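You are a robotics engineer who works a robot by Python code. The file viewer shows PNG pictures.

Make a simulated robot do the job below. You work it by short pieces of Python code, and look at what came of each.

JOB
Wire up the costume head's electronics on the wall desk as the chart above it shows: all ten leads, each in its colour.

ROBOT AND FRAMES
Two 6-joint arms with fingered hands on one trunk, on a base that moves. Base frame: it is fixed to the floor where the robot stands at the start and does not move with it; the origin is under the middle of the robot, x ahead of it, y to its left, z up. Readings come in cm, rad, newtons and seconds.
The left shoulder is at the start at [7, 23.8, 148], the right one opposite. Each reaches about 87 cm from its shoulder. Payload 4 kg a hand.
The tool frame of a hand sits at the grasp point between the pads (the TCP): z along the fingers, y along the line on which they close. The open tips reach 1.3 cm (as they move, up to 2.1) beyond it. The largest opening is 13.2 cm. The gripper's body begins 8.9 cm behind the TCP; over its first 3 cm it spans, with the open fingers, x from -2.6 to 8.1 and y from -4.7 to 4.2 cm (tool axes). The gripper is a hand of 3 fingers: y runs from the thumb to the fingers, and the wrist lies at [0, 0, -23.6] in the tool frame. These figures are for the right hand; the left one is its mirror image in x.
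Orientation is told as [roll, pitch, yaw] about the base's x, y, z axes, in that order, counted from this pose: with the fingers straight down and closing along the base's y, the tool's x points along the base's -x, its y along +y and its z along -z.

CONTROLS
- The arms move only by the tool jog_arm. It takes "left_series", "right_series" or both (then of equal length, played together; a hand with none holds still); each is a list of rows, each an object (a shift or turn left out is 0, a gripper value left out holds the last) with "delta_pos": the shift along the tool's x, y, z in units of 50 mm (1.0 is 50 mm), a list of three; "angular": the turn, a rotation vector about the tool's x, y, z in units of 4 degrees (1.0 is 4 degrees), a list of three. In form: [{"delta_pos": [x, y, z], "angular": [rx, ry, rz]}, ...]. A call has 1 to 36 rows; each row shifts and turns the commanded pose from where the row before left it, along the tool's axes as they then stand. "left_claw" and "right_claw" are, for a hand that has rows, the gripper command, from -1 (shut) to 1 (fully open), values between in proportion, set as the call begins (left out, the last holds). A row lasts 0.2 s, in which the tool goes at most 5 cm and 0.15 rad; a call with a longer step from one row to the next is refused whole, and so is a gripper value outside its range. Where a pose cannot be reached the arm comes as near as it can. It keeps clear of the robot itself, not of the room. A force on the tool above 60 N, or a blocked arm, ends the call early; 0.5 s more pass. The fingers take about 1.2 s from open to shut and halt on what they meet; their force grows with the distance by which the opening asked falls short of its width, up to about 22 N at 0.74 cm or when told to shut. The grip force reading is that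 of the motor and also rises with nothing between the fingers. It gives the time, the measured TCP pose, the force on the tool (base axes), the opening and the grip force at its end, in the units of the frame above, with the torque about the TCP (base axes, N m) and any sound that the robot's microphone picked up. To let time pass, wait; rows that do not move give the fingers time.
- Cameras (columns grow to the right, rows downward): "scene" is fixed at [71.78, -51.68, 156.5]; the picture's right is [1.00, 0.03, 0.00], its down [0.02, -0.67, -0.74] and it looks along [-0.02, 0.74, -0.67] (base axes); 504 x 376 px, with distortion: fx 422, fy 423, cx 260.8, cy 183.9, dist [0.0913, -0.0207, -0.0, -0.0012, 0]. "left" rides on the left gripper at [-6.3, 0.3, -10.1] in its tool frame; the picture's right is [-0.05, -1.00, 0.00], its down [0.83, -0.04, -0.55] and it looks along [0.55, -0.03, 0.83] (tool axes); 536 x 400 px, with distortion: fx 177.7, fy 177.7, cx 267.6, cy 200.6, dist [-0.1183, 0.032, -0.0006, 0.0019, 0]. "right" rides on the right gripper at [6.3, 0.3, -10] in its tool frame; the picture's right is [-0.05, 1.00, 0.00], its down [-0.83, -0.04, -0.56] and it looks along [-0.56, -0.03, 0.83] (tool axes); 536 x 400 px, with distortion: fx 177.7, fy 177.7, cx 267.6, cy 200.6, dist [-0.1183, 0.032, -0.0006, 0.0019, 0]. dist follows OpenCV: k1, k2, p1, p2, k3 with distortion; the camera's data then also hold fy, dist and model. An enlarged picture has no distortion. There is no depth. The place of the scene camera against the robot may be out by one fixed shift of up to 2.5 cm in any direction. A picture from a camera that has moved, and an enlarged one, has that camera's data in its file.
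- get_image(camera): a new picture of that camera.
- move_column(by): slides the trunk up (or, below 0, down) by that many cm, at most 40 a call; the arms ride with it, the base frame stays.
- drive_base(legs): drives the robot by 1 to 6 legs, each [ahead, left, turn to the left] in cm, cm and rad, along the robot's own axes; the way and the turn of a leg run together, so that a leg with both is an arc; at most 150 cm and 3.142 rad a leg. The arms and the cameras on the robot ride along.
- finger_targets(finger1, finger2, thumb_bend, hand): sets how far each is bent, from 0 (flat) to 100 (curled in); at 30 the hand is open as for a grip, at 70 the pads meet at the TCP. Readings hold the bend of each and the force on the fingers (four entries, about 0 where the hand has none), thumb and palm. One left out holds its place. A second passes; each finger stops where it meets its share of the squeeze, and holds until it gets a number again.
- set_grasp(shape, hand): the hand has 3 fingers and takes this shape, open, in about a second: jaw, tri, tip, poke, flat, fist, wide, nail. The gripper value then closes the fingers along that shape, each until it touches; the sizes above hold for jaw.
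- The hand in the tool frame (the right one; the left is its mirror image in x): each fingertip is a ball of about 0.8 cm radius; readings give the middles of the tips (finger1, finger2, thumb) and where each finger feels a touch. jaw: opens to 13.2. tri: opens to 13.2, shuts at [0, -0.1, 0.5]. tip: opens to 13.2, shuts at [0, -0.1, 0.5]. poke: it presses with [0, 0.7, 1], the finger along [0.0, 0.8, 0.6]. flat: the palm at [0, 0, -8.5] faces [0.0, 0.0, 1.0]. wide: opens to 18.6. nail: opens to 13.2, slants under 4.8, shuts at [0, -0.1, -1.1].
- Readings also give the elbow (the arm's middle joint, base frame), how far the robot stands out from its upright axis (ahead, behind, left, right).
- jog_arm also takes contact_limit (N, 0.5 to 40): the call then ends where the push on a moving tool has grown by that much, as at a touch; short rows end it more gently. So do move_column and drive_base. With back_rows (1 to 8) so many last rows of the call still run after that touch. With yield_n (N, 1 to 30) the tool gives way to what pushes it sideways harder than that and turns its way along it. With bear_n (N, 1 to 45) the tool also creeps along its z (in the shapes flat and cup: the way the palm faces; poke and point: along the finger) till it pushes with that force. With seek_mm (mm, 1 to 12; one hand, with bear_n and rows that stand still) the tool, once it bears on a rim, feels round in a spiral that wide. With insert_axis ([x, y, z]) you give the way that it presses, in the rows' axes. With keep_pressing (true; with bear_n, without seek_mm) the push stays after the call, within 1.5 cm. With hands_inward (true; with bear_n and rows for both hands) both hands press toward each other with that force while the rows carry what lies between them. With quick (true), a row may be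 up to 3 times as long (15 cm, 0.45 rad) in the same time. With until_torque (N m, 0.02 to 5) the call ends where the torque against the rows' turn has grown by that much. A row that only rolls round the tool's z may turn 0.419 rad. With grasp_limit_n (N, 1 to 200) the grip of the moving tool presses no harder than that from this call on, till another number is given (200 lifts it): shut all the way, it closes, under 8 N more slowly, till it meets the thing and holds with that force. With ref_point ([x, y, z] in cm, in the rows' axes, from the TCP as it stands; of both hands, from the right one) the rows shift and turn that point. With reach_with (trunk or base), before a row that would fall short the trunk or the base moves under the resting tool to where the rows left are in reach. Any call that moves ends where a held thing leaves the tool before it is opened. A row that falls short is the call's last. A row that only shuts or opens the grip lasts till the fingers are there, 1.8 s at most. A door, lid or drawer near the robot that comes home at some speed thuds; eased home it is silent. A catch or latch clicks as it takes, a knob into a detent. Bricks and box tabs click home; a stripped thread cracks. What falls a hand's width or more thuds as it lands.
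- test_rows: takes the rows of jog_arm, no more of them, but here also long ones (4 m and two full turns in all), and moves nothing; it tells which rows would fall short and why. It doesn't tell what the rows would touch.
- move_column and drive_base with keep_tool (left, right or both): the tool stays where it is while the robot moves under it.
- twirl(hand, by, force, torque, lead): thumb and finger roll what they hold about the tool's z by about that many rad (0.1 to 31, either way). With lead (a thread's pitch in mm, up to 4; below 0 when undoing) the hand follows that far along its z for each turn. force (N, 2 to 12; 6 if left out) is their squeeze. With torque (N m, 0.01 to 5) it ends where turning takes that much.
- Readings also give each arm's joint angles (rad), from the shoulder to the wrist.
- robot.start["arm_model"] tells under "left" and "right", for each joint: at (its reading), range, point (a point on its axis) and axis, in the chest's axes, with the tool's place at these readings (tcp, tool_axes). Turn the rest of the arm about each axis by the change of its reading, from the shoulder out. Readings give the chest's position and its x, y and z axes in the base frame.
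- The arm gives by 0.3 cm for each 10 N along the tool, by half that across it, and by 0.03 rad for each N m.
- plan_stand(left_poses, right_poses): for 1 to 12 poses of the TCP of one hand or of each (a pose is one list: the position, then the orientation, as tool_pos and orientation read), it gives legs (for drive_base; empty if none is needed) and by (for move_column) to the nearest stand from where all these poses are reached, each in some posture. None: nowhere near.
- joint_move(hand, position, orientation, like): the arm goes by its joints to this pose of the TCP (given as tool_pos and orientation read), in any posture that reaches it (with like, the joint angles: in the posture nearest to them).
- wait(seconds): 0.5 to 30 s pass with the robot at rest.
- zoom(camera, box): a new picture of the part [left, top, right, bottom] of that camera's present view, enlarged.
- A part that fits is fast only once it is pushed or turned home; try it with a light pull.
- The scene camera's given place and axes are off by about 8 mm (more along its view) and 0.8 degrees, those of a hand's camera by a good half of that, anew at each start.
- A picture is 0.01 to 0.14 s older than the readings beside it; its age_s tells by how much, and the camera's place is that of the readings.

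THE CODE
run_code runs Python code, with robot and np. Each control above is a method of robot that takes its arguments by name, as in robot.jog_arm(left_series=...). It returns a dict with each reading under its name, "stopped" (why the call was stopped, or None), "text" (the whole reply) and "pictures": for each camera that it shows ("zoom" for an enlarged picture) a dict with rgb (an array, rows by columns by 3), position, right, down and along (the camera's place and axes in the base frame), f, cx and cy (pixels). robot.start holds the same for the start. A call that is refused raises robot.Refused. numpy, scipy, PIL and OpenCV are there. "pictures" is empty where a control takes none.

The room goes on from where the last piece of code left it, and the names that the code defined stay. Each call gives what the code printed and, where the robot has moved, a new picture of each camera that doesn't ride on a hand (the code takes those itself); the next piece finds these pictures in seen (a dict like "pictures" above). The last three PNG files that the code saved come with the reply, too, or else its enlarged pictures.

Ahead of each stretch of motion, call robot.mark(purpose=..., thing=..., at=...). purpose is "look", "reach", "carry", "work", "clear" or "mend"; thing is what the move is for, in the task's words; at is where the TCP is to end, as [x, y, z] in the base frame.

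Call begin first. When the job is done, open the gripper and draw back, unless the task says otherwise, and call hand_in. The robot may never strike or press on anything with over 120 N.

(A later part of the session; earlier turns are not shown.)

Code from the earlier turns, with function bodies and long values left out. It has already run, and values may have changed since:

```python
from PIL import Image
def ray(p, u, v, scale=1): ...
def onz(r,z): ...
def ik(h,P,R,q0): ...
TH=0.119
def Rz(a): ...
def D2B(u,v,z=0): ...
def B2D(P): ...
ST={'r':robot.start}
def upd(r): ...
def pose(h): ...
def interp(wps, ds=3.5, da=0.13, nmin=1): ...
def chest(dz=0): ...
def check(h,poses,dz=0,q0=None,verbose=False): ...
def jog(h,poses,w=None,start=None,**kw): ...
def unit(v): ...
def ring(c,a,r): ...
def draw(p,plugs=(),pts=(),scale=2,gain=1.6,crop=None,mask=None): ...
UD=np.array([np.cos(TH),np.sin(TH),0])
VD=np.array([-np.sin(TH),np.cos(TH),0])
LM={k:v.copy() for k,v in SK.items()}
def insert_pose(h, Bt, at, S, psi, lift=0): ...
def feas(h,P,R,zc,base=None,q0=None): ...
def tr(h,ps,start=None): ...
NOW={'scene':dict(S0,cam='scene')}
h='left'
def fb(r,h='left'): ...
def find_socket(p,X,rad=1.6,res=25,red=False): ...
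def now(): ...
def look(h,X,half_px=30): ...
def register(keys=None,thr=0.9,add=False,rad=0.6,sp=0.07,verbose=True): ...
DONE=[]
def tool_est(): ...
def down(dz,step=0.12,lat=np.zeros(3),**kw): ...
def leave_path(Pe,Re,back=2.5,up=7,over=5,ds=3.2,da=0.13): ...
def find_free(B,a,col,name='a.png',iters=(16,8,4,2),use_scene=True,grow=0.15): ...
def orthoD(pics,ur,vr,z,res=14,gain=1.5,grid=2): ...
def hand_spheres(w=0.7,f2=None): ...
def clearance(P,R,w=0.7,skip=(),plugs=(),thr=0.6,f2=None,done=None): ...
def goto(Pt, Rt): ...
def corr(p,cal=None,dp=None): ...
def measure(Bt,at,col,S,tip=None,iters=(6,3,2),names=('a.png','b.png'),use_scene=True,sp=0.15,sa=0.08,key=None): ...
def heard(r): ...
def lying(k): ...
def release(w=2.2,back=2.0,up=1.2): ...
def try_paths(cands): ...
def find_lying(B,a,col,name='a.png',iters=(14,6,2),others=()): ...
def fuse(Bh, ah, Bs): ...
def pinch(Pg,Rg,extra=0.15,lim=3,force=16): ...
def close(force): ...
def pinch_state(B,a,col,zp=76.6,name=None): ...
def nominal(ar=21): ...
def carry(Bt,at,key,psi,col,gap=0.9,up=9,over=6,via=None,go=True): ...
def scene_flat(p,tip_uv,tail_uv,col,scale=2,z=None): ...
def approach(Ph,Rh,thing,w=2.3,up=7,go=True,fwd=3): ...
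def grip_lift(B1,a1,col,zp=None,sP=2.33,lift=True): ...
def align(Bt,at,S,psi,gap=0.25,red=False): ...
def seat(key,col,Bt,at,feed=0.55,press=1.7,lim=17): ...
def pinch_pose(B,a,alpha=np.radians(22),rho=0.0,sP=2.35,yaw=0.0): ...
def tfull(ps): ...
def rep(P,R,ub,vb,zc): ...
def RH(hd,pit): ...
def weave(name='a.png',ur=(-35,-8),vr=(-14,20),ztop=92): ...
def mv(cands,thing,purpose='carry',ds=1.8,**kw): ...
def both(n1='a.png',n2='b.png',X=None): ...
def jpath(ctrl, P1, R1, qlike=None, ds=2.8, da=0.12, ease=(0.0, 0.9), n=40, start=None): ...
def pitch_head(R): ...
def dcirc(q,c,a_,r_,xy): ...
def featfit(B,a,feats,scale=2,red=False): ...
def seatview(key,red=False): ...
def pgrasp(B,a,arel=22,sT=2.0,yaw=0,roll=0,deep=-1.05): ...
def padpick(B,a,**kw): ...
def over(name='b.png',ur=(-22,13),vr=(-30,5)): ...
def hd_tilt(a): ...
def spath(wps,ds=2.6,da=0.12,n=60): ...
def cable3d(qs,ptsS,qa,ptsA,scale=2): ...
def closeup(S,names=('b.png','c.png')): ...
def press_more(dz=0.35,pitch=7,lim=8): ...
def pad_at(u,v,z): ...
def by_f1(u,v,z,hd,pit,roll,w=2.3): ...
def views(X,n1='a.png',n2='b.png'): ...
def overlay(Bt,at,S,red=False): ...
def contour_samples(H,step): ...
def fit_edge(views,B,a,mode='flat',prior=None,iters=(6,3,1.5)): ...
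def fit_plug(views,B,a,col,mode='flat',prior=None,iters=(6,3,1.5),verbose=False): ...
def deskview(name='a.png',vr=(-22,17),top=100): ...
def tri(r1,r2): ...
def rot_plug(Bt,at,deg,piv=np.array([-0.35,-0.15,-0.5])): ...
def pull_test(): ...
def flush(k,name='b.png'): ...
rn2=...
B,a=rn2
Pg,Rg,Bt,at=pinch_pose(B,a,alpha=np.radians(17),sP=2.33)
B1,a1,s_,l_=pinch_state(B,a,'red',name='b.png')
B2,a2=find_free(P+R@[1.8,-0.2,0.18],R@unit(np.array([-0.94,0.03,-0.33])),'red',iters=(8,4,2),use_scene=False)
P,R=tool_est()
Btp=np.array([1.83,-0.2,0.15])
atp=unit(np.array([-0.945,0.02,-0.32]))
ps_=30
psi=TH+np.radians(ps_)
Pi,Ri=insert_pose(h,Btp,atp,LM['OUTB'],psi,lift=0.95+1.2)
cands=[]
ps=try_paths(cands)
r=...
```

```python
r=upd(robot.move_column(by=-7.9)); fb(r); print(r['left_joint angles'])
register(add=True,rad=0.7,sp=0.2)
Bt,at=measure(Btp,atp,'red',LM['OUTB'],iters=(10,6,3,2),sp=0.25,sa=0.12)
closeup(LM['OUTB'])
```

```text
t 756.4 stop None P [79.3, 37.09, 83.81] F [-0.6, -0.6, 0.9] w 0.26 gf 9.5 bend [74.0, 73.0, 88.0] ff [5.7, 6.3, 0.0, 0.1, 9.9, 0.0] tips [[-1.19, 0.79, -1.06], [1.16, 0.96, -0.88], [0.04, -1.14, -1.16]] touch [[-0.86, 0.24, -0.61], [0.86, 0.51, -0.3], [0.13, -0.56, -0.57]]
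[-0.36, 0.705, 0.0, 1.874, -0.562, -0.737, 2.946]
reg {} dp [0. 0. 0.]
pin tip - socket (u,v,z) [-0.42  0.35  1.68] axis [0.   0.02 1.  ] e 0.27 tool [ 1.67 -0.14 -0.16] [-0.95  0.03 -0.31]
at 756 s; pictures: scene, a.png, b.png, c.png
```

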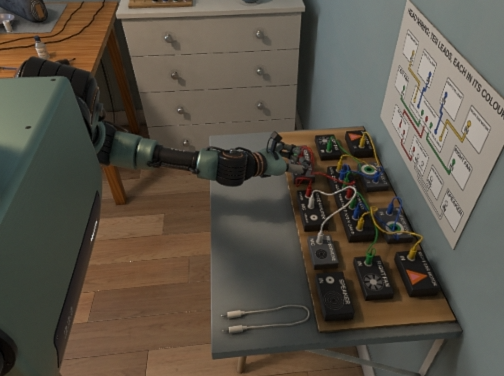

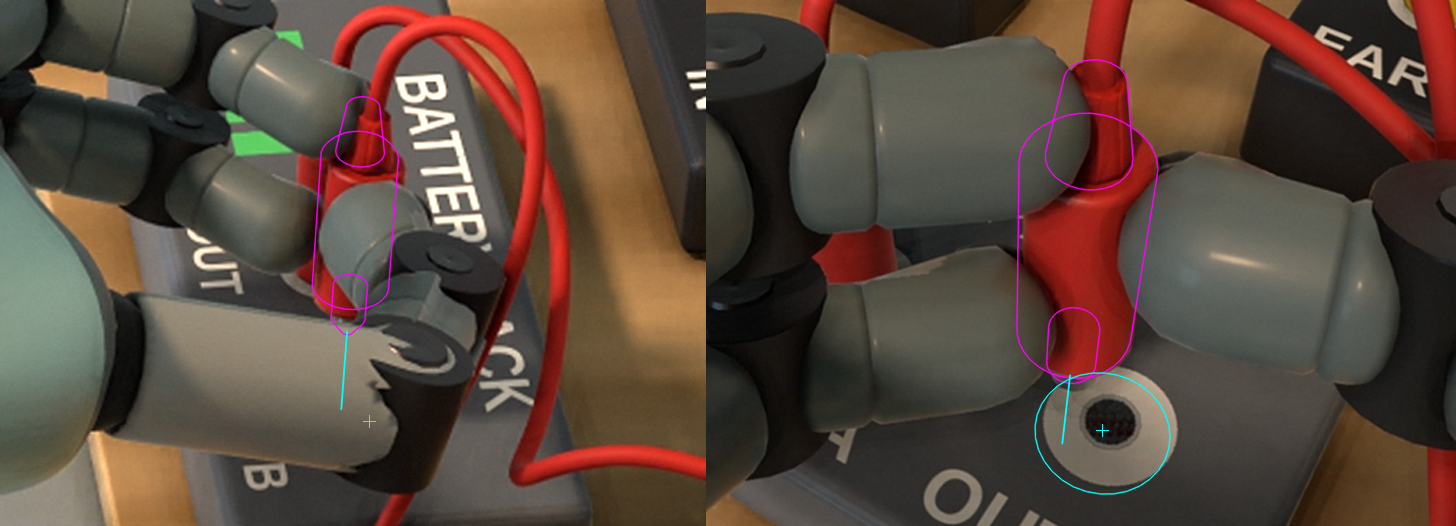

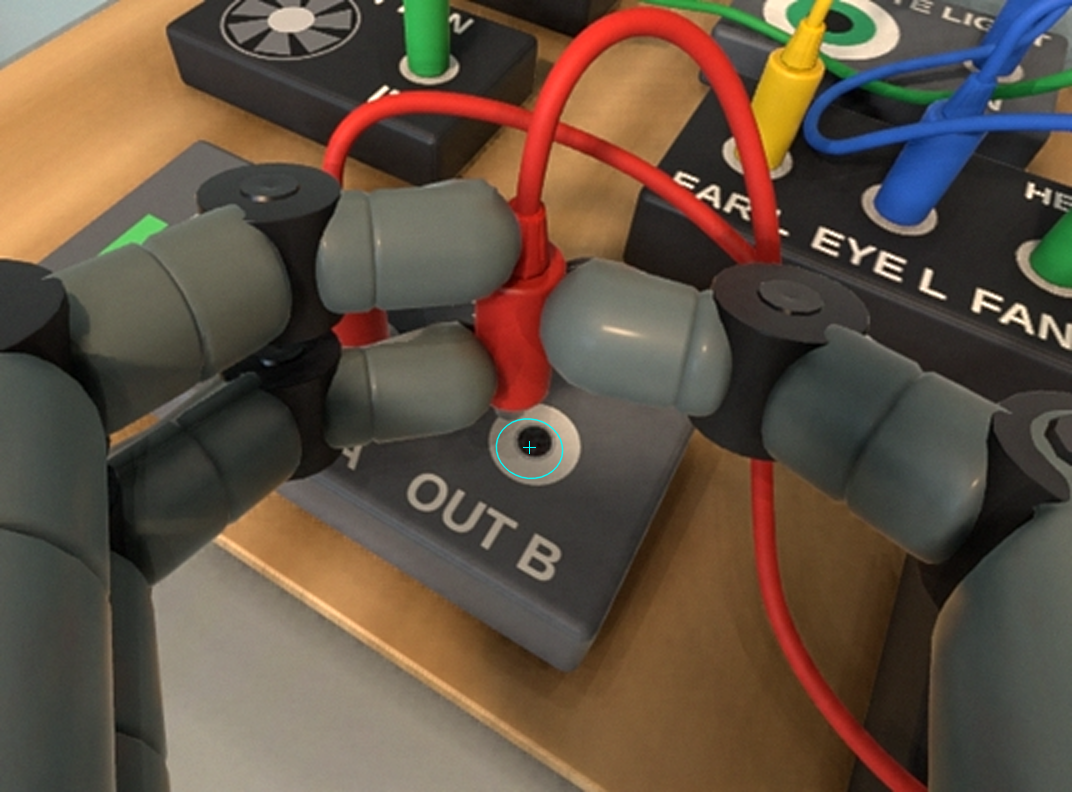

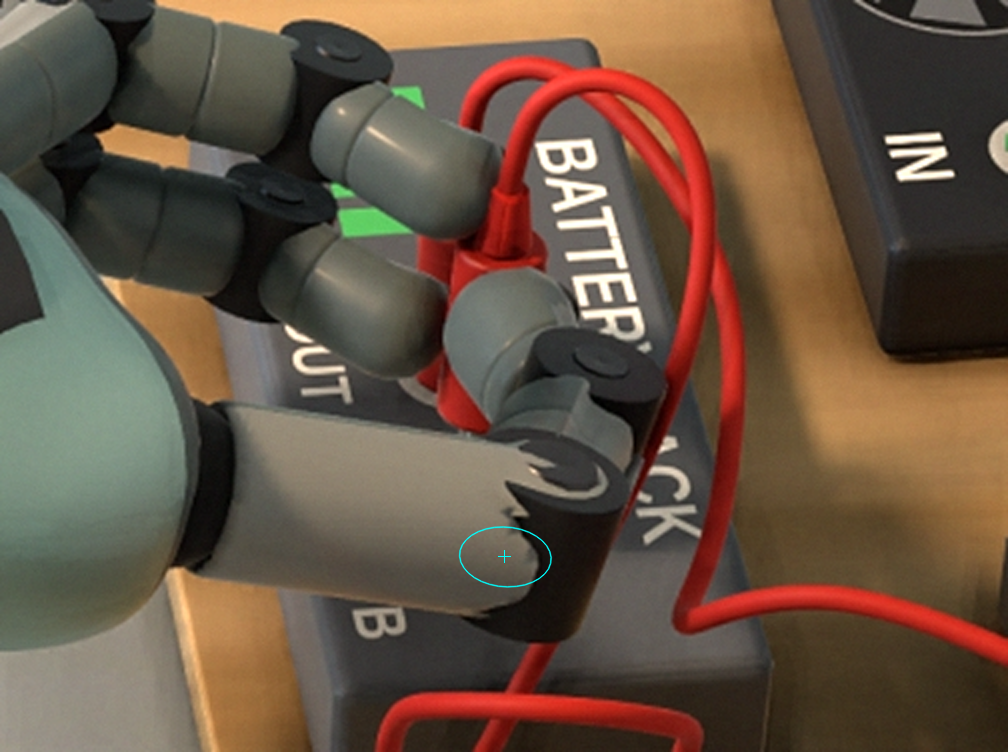

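```python
S=LM['OUTB']; qa0=corr(look('left',ring(S,[0,0,1],1.4),6)); 
P,R=tool_est(); B,a=P+R@Btp,R@atp
pa=look('left',[B-a*1.2,B+a*4.0,S-UD*0.8,S-VD],6); ps_=look('scene',[B-a*1.2,B+a*4.0,B+UD,B-UD],2); qa,qs=corr(pa),corr(ps_)
Image.fromarray(draw(qa,pts=[S],gain=1.7,scale=2)).save('a.png'); Image.fromarray(draw(qs,gain=2.1,scale=2)).save('b.png')
print(find_socket(qa0,S,0.5))
```

```text
(array([79.39, 36.19, 79.61]), array([291.54, 182.89]), 0.7690606713294983)
at 756 s; pictures: a.png, b.png
```

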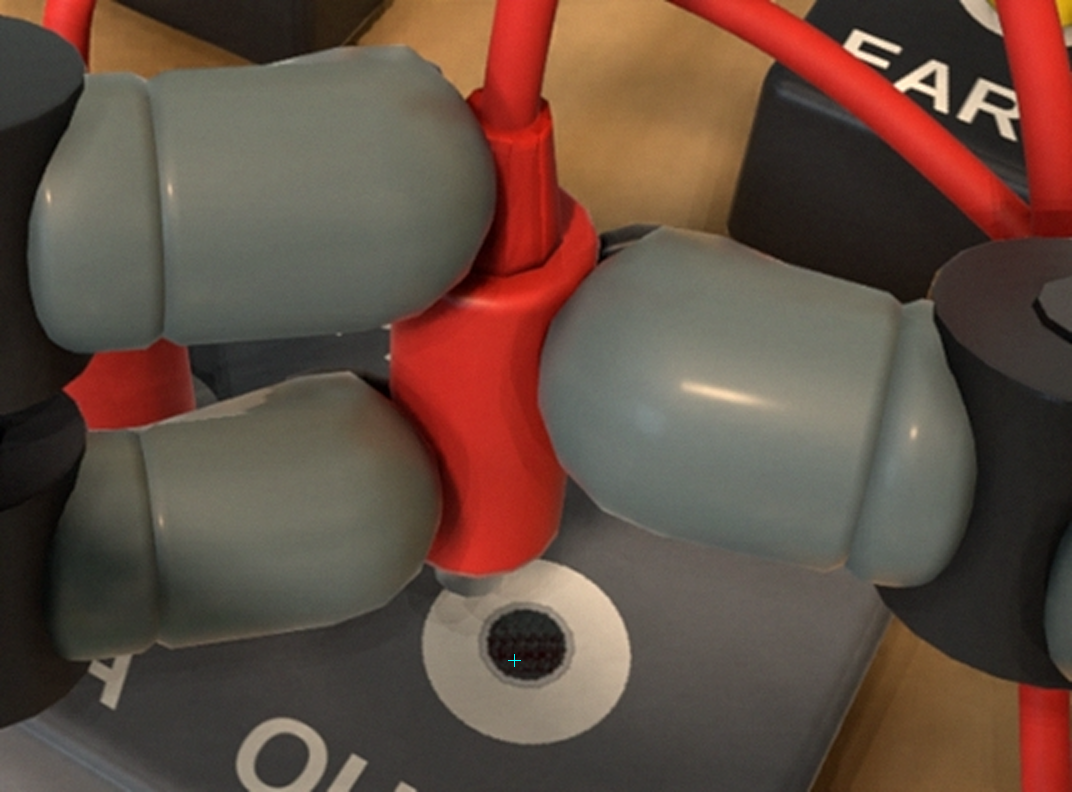

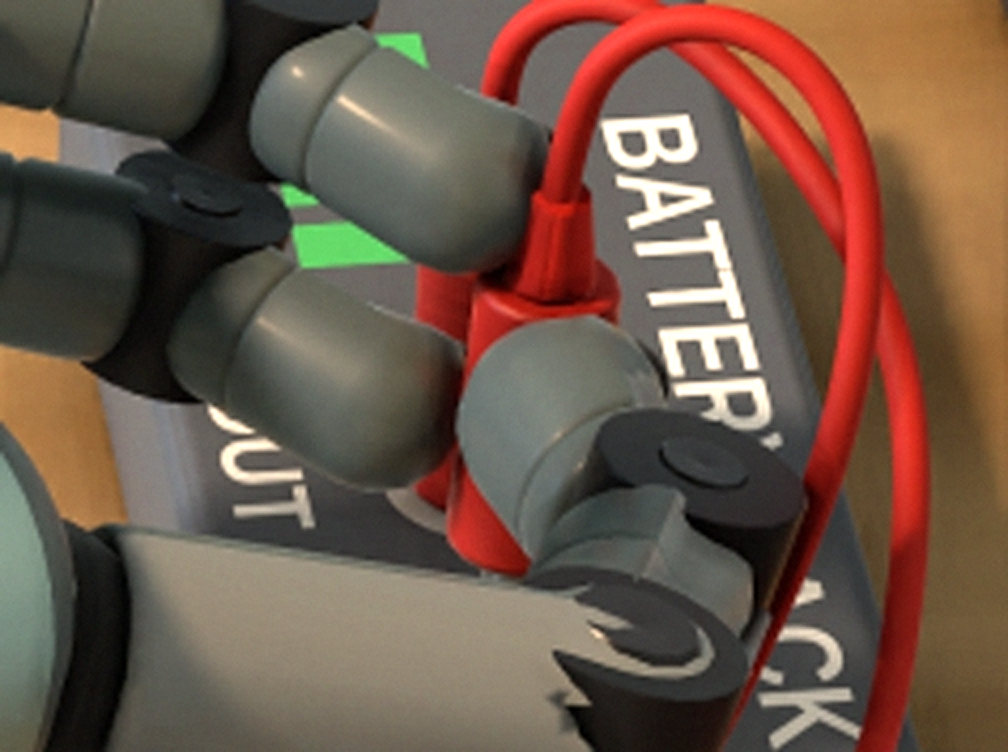

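```python
Sr=onz(ray(qa,527,645,2),S[2]); dp=S-Sr; print('dp',Rz(-TH)@dp); NOW['dp']=dp; qa=corr(pa,dp=dp)
Fa={'body':[(391,330),(390,380),(435,566),(462,576),(500,575),(535,560),(558,530),(565,490),(598,245),(590,212),(565,190)],'pin':[(440,583),(465,597),(490,593)],'top':[(552,122),(548,100),(520,140),(468,100)],'base':[(490,277),(525,272),(558,245)]}
Fs={'body':[(473,300),(467,350),(452,490),(447,535),(470,560),(505,573),(620,300),(612,272)],'top':[(531,200),(590,200),(560,218)],'base':[(520,293),(555,305),(597,287)]}
P,R=tool_est(); B,a=featfit(P+R@Btp,R@atp,[(qa,Fa),(qs,Fs)],red=True); Bt,at=R.T@(B-P),R.T@a; print('tool',Bt,at,'tip-S',Rz(-TH)@(B-a*0.95-S),Rz(-TH)@a)
Image.fromarray(np.hstack([draw(qs,[(B,a,True)],gain=2,scale=1.4),draw(qa,[(B,a,True)],gain=1.5,scale=1.4)[:526]])).save('b.png')
Pi,Ri=insert_pose(h,Bt,at,S,psi); print(clearance(Pi,Ri,0.3,thr=1.2),pitch_head(Ri)); Pc,Rc=goto(Pi,Ri); print(tr(h,interp([pose(h),(Pc+[0,0,1.2],Rc),(Pc-[0,0,0.8],Rc)],0.5,0.05)),check(h,[(Pc-[0,0,0.8],Rc)]))
```

```text
dp [-0.18  0.02  0.  ]
res [ 0.5  0.4 -0.5  0.1  0.  -0.   0.1  0.1 -0.4  1.   0.5  0.9  1.2  1.3 -0.  -0.5 -0.1 -1.3  1.1  0.3 -0.5  0.1 -0.  -0.9 -1.  -1.9 -1.8  0.   0.9  0.4 -0.4
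  1.4 -1.4 -0.9  0.6  0.2  0.2 -0.2 -0.2 -0.2]
tool [ 1.95 -0.21  0.14] [-0.97  0.03 -0.25] tip-S [-0.46  0.39  1.32] [0.06 0.05 1.  ]
{'bat': 0.28} (14, 30)
left hand would fall short: row 6 (row 6: joint 6 at its end (1 is at the shoulder); short by 0.6 cm and 0.017 rad; another posture of the arm reaches the last pose; with reach_with the robot looks for a place from which the rows are in reach) (np.float64(0.45), np.float64(0.0), np.float64(0.24), array([-0.3 ,  0.55,  0.  ,  1.74, -0.8 , -0.62,  3.  ]))
at 756 s; pictures: scene, b.png
```

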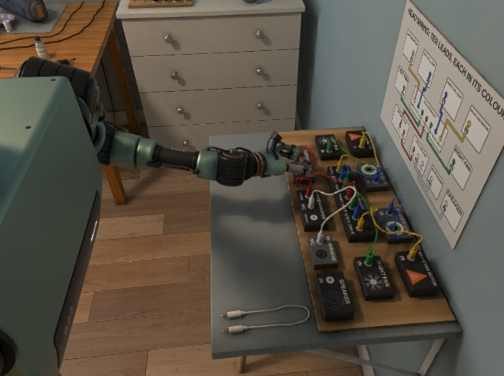

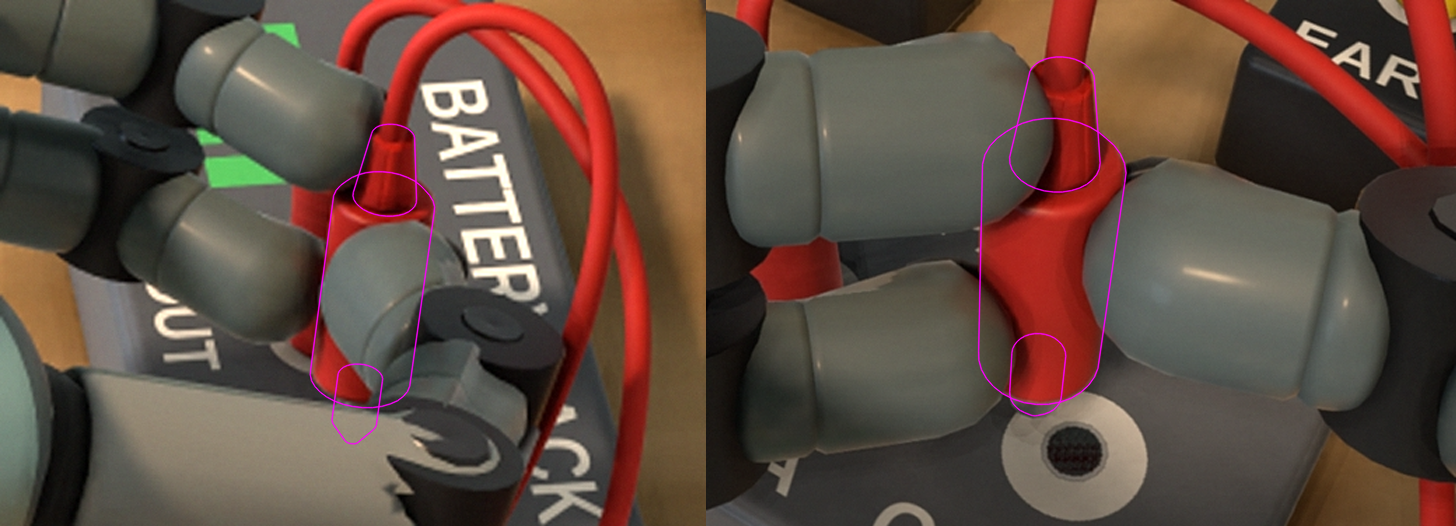

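```python
psi=TH+np.radians(33)
T=Bt-at*0.95; ati=unit(np.array([-np.cos(np.radians(16.5)),0.03,-np.sin(np.radians(16.5))])); Bti=T+ati*0.95
Pi,Ri=insert_pose(h,Bti,ati,S,psi); Pc,Rc=goto(Pi,Ri); print(check(h,[(Pc-[0,0,0.8],Rc)],dz=-3))
dp0=NOW['dp'].copy()
r=upd(robot.move_column(by=-3,keep_tool='left')); fb(r)
now(); NOW['dp']=dp0
r=align(Bti,ati,S,psi,gap=0.35,red=True); fb(r); print(r['left_joint angles'])
now(); NOW['dp']=dp0; P,R=tool_est(); B,a=P+R@Bt,R@at
pa=look('left',[B-a*1.2,B+a*4.0,S-UD*0.8,S-VD],6); ps_=look('scene',[B-a*1.2,B+a*4.0,B+UD,B-UD],2); qa,qs=corr(pa,dp=dp0),corr(ps_); T=B-a*0.95; drop=np.array([T,[T[0],T[1],S[2]]])
print(Rz(-TH)@(T-S))
Image.fromarray(draw(qa,[(B,a,True)],pts=[S,drop,ring(S,[0,0,1],0.86)],gain=1.7,scale=2)).save('a.png'); Image.fromarray(draw(qs,[(B,a,True)],pts=[S,drop],gain=2.1,scale=2)).save('b.png')
```

```text
(np.float64(0.0), np.float64(0.091), np.float64(0.11), array([-0.3 ,  0.6 ,  0.  ,  1.84, -0.66, -0.75,  2.91]))
t 757.5 stop None P [79.04, 37.06, 83.61] F [-0.1, -0.8, -0.3] w 0.26 gf 9.6 bend [74.0, 73.0, 88.0] ff [5.5, 6.3, 0.0, 0.0, 9.8, 0.0] tips [[-1.19, 0.79, -1.06], [1.16, 0.96, -0.88], [0.04, -1.14, -1.16]] touch [[-0.89, 0.25, -0.61], [0.81, 0.5, -0.34], [0.23, -0.57, -0.61]]
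t 758.7 stop None P [79.81, 36.68, 82.92] F [0.1, 0.3, -0.2] w 0.26 gf 10.1 bend [74.0, 73.0, 88.0] ff [5.4, 6.1, 0.0, 0.0, 9.9, 0.0] tips [[-1.19, 0.79, -1.06], [1.16, 0.96, -0.88], [0.04, -1.14, -1.16]] touch [[-0.91, 0.29, -0.61], [0.78, 0.58, -0.31], [0.28, -0.59, -0.56]]
[-0.323, 0.66, 0.0, 1.911, -0.595, -0.812, 2.89]
[0.08 0.02 0.42]
at 759 s; pictures: scene, a.png, b.png
```

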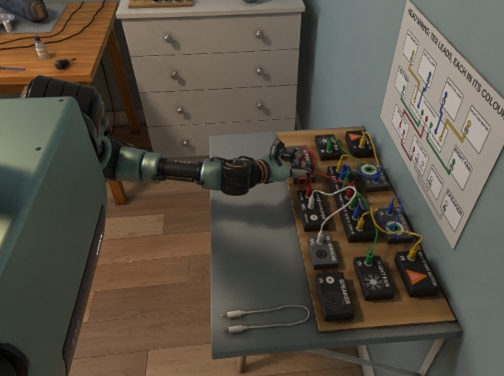

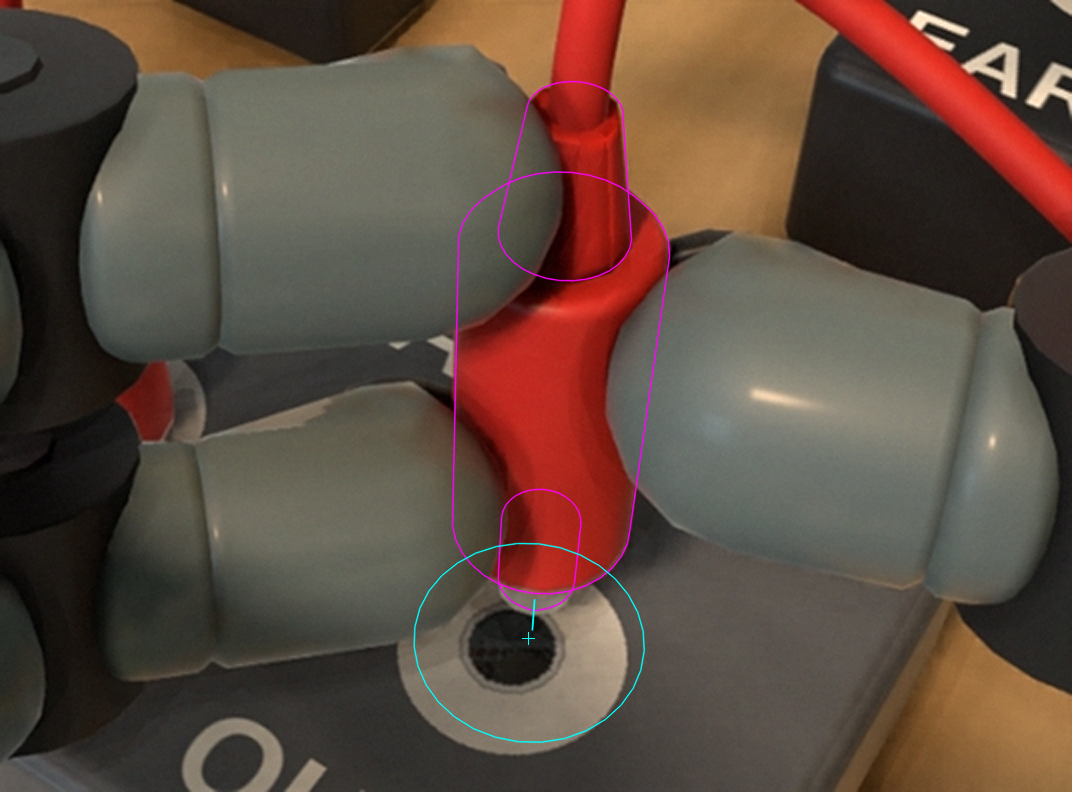

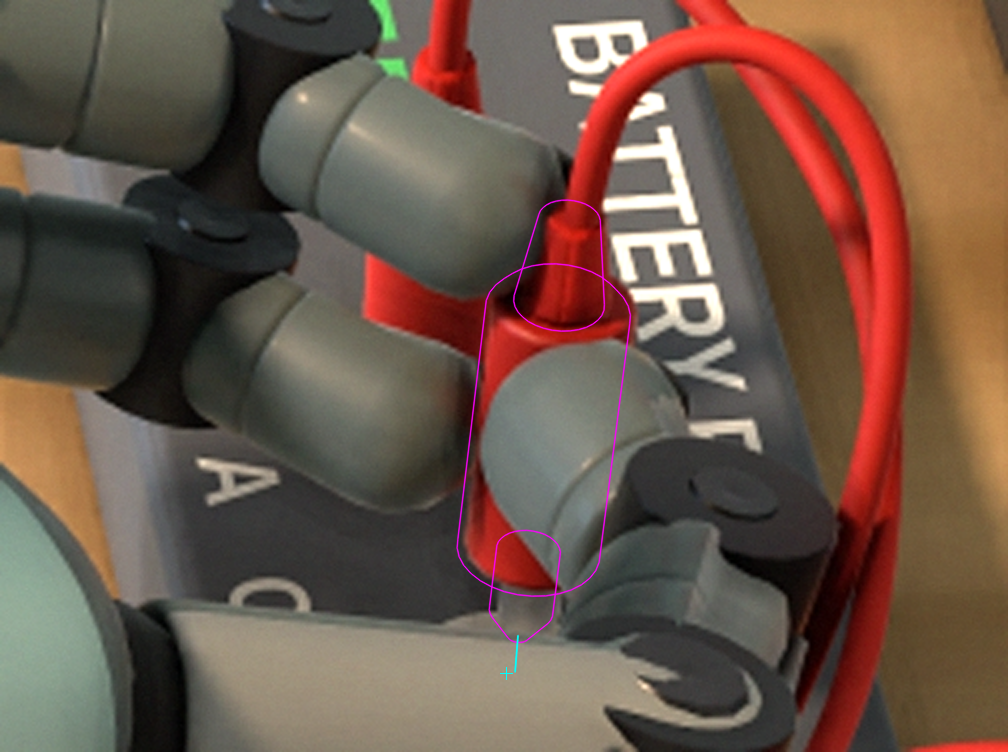

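```python
Sr=onz(ray(qa,513,647,2),S[2]); d=Rz(-TH)@(T-Sr); print(d); NOW['d']=d
ok=seat('OUTB','red',Bt,at,feed=0.4,press=1.4); print(ok)
if ok: F=pull_test()
flush('OUTB'); seatview('OUTB',True)
```

```text
[ 0.21 -0.04  0.42]
feed: depth 0.40 [-0.7, 1.3, 3.8] False []
t 762.4 stop None P [79.65, 36.54, 81.33] F [-3.9, 2.9, 15.3] w 0.12 gf 22.2 bend [74.0, 73.0, 88.0] ff [19.8, 13.6, 0.0, 0.0, 18.5, 0.0] tips [[-1.23, 0.74, -0.97], [1.16, 0.96, -0.88], [0.07, -1.15, -1.25]] touch [[-0.78, 0.28, -0.46], [0.85, 0.58, -0.22], [0.31, -0.57, -0.46]]
  >> ['heard: snap']
depth 1.17
True
pull F -6.2 moved 0.07 []
at 765 s; pictures: scene, b.png, a.png
```

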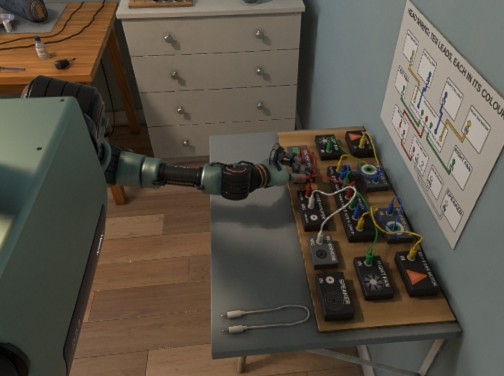

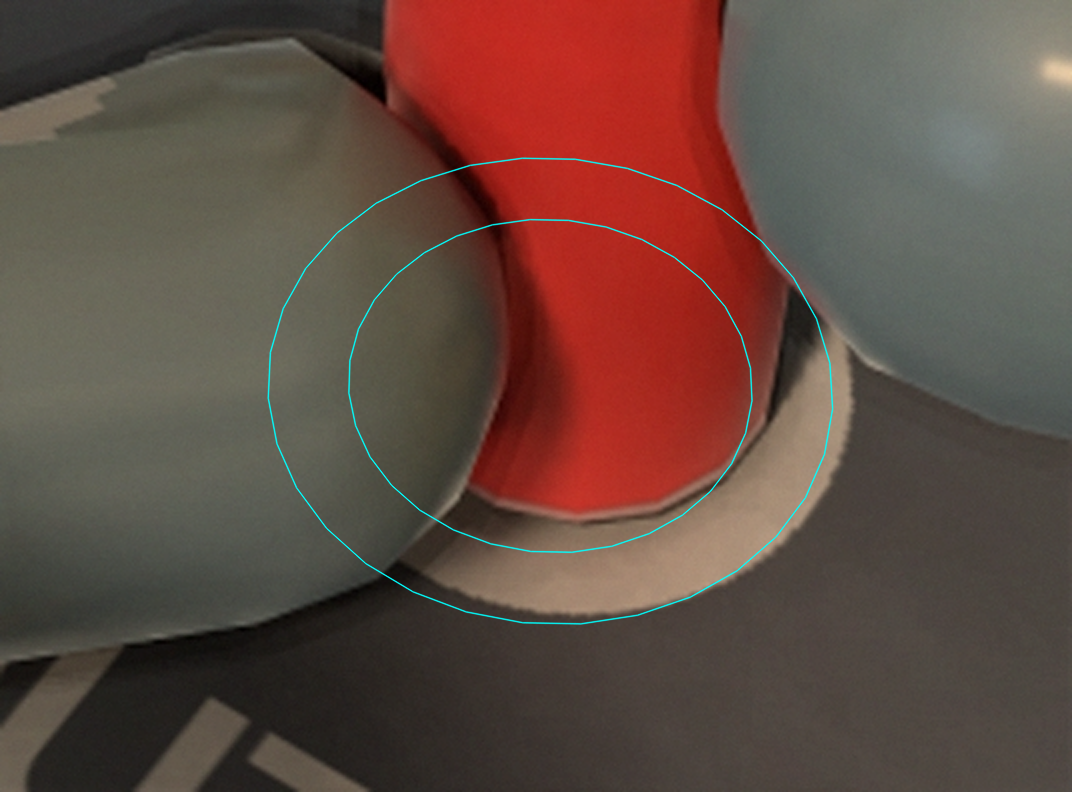

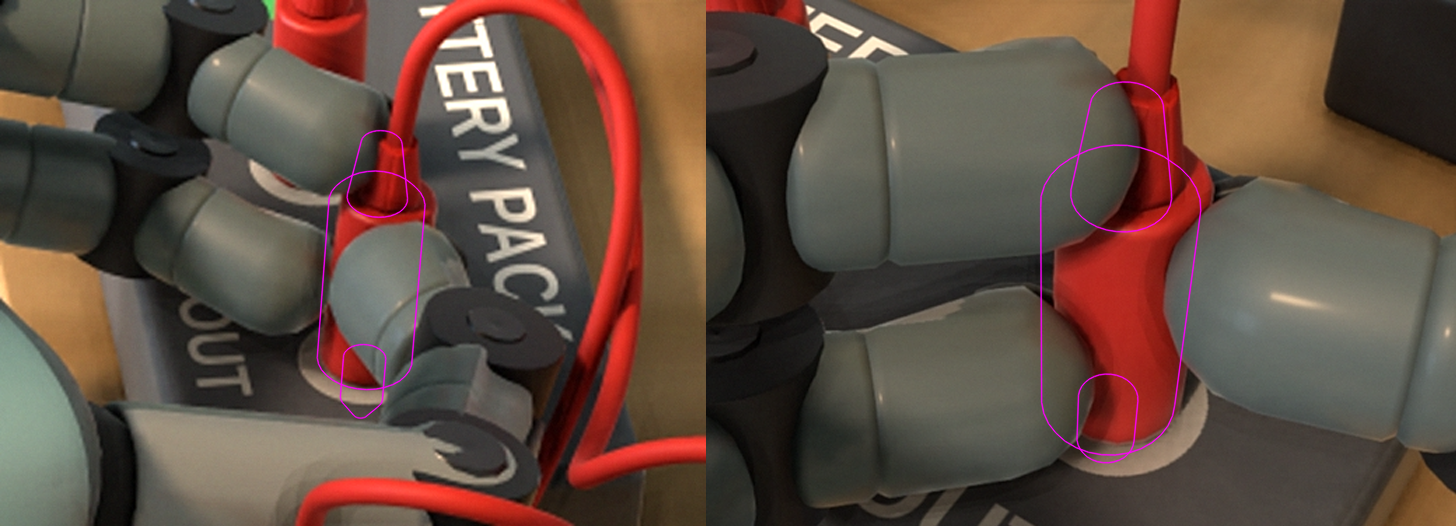

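```python
r=down(1.05,step=0.18,lat=-UD*0.1,contact_limit=20); fb(r)
F=r['left_force'][2]; P,R=pose(h)
DONE.append('OUTB')
f=unit(R[:,2]*[1,1,0]); P1=P-f*2.4+[0,0,1.8]
robot.mark(purpose='clear',thing='plug, now home',at=P1.tolist())
# take the push off while the fingers open, then draw back
up=max(F,0)/33
r=jog(h,[(P+[0,0,up*0.7],R),(P+[0,0,up*0.7],R),(P+(P1-P)*0.35,R),(P1,R)],w=2.2); fb(r)
seatview('OUTB',True); flush('OUTB')
over('c.png',ur=(-34,3),vr=(-36,18))
```

```text
t 766.6 stop None P [79.61, 36.58, 81.46] F [-3.5, 1.5, 11.8] w 0.07 gf 22.4 bend [74.0, 73.0, 88.0] ff [20.0, 14.3, 0.0, 0.0, 21.1, 0.0] tips [[-1.23, 0.74, -0.97], [1.16, 0.96, -0.88], [-0.02, -1.1, -1.26]] touch [[-0.85, 0.27, -0.44], [0.92, 0.6, -0.17], [0.36, -0.64, -0.36]]
t 767.8 stop None P [77.77, 35.01, 82.58] F [0.2, -0.1, 1.1] w 2.34 gf 0.1 bend [68.0, 69.0, 52.0] ff [0.0, 0.1, 0.0, 0.1, 0.0, 0.0] tips [[-1.21, 2.01, -1.12], [1.24, 1.95, -1.07], [-0.02, -2.09, -1.21]] touch None
at 768 s; pictures: scene, a.png, b.png, c.png
```

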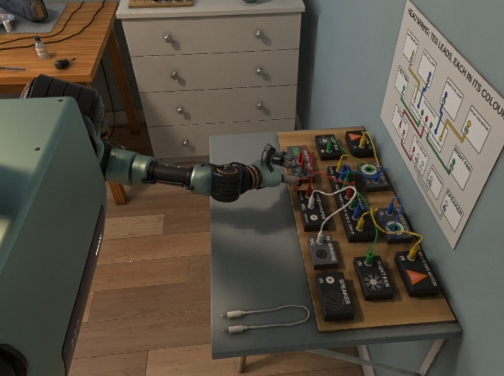

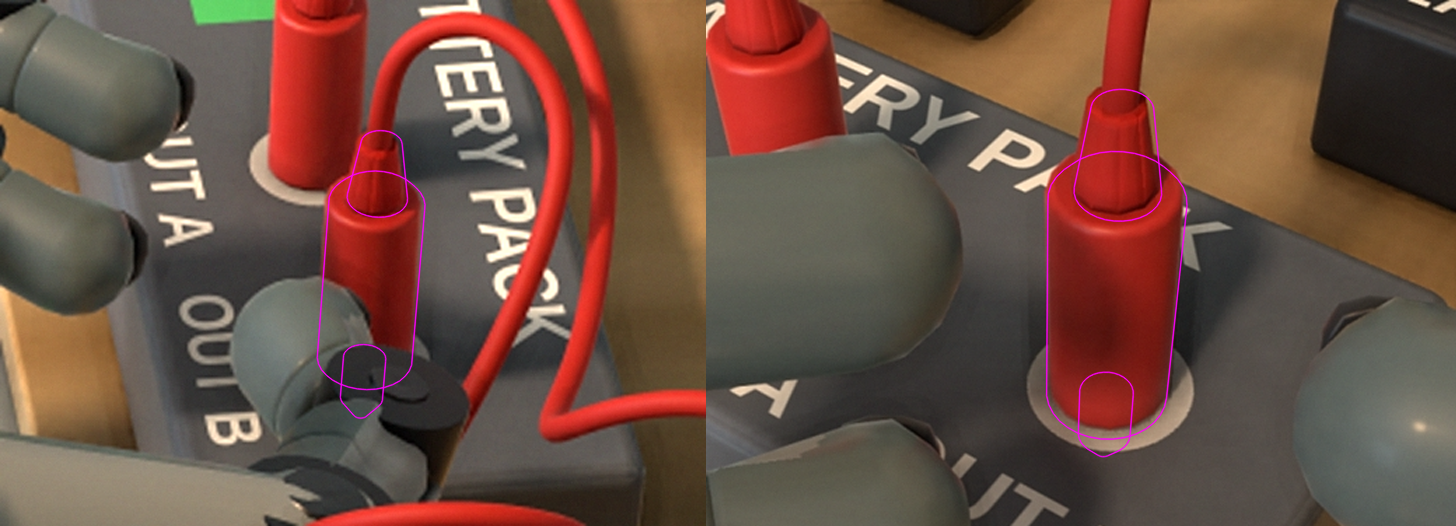

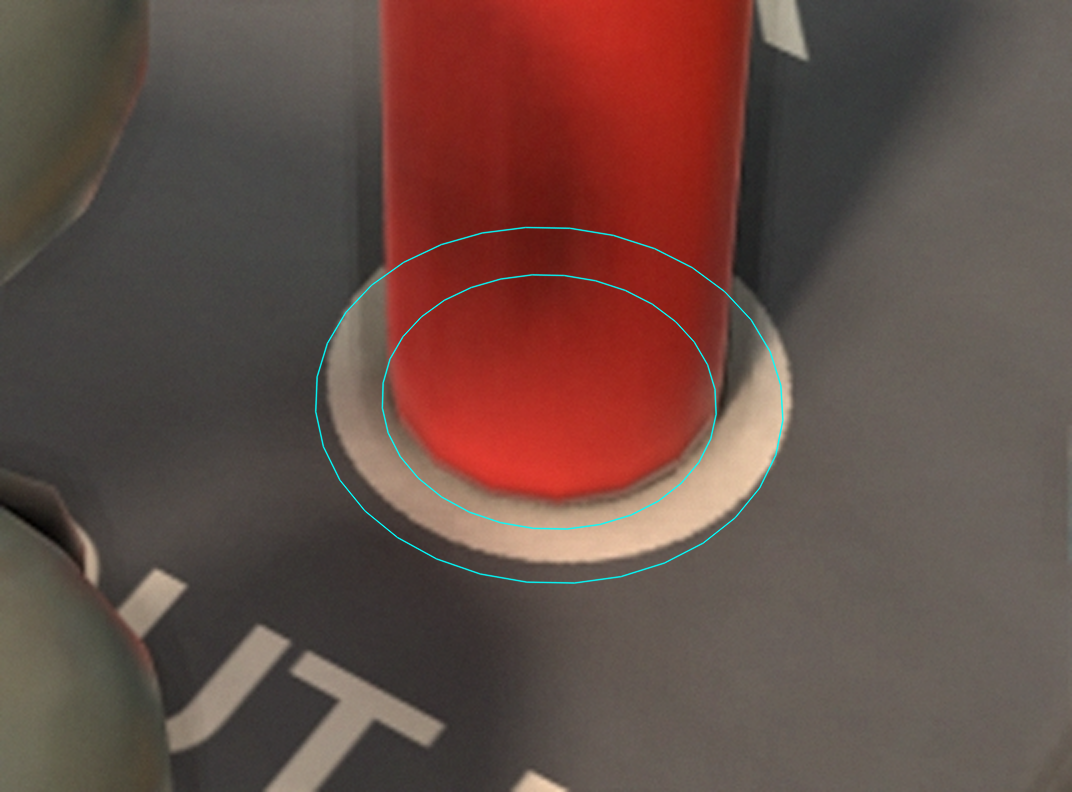

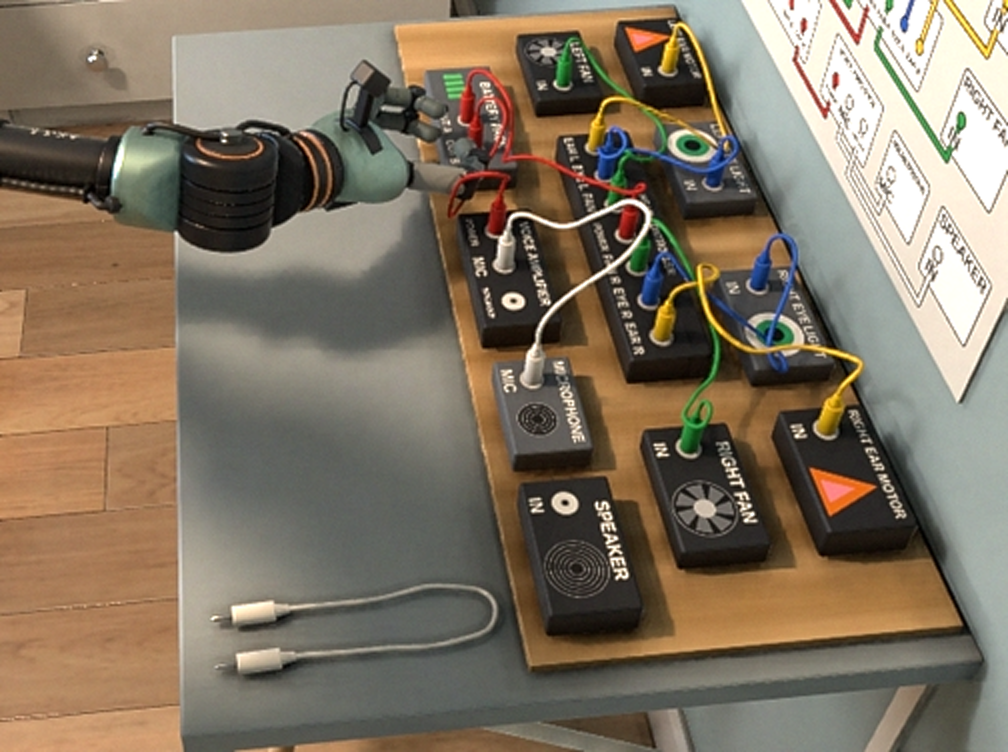

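```python
Image.fromarray(draw(corr(now()),gain=1.5,scale=2)).save('a.png')
over('b.png',ur=(-19,-5),vr=(0,15))
pS=look('scene',[D2B(-35,-35,76),D2B(-35,-24,76),D2B(-13,-24,78),D2B(-13,-35,78)],3)
w1,w2=lying('wR1'),lying('wR2'); print(B2D(w1[0]),hd_tilt(w1[1]),B2D(w2[0]),hd_tilt(w2[1]))
Image.fromarray(draw(corr(pS),[(*w1,False),(*w2,False)],gain=1.8,scale=2)).save('c.png')
```

```text
[-32.04 -28.06  76.6 ] (2.9, 0.0) [-31.87 -31.37  76.6 ] (2.8, 0.0)
at 768 s; pictures: a.png, b.png, c.png
```

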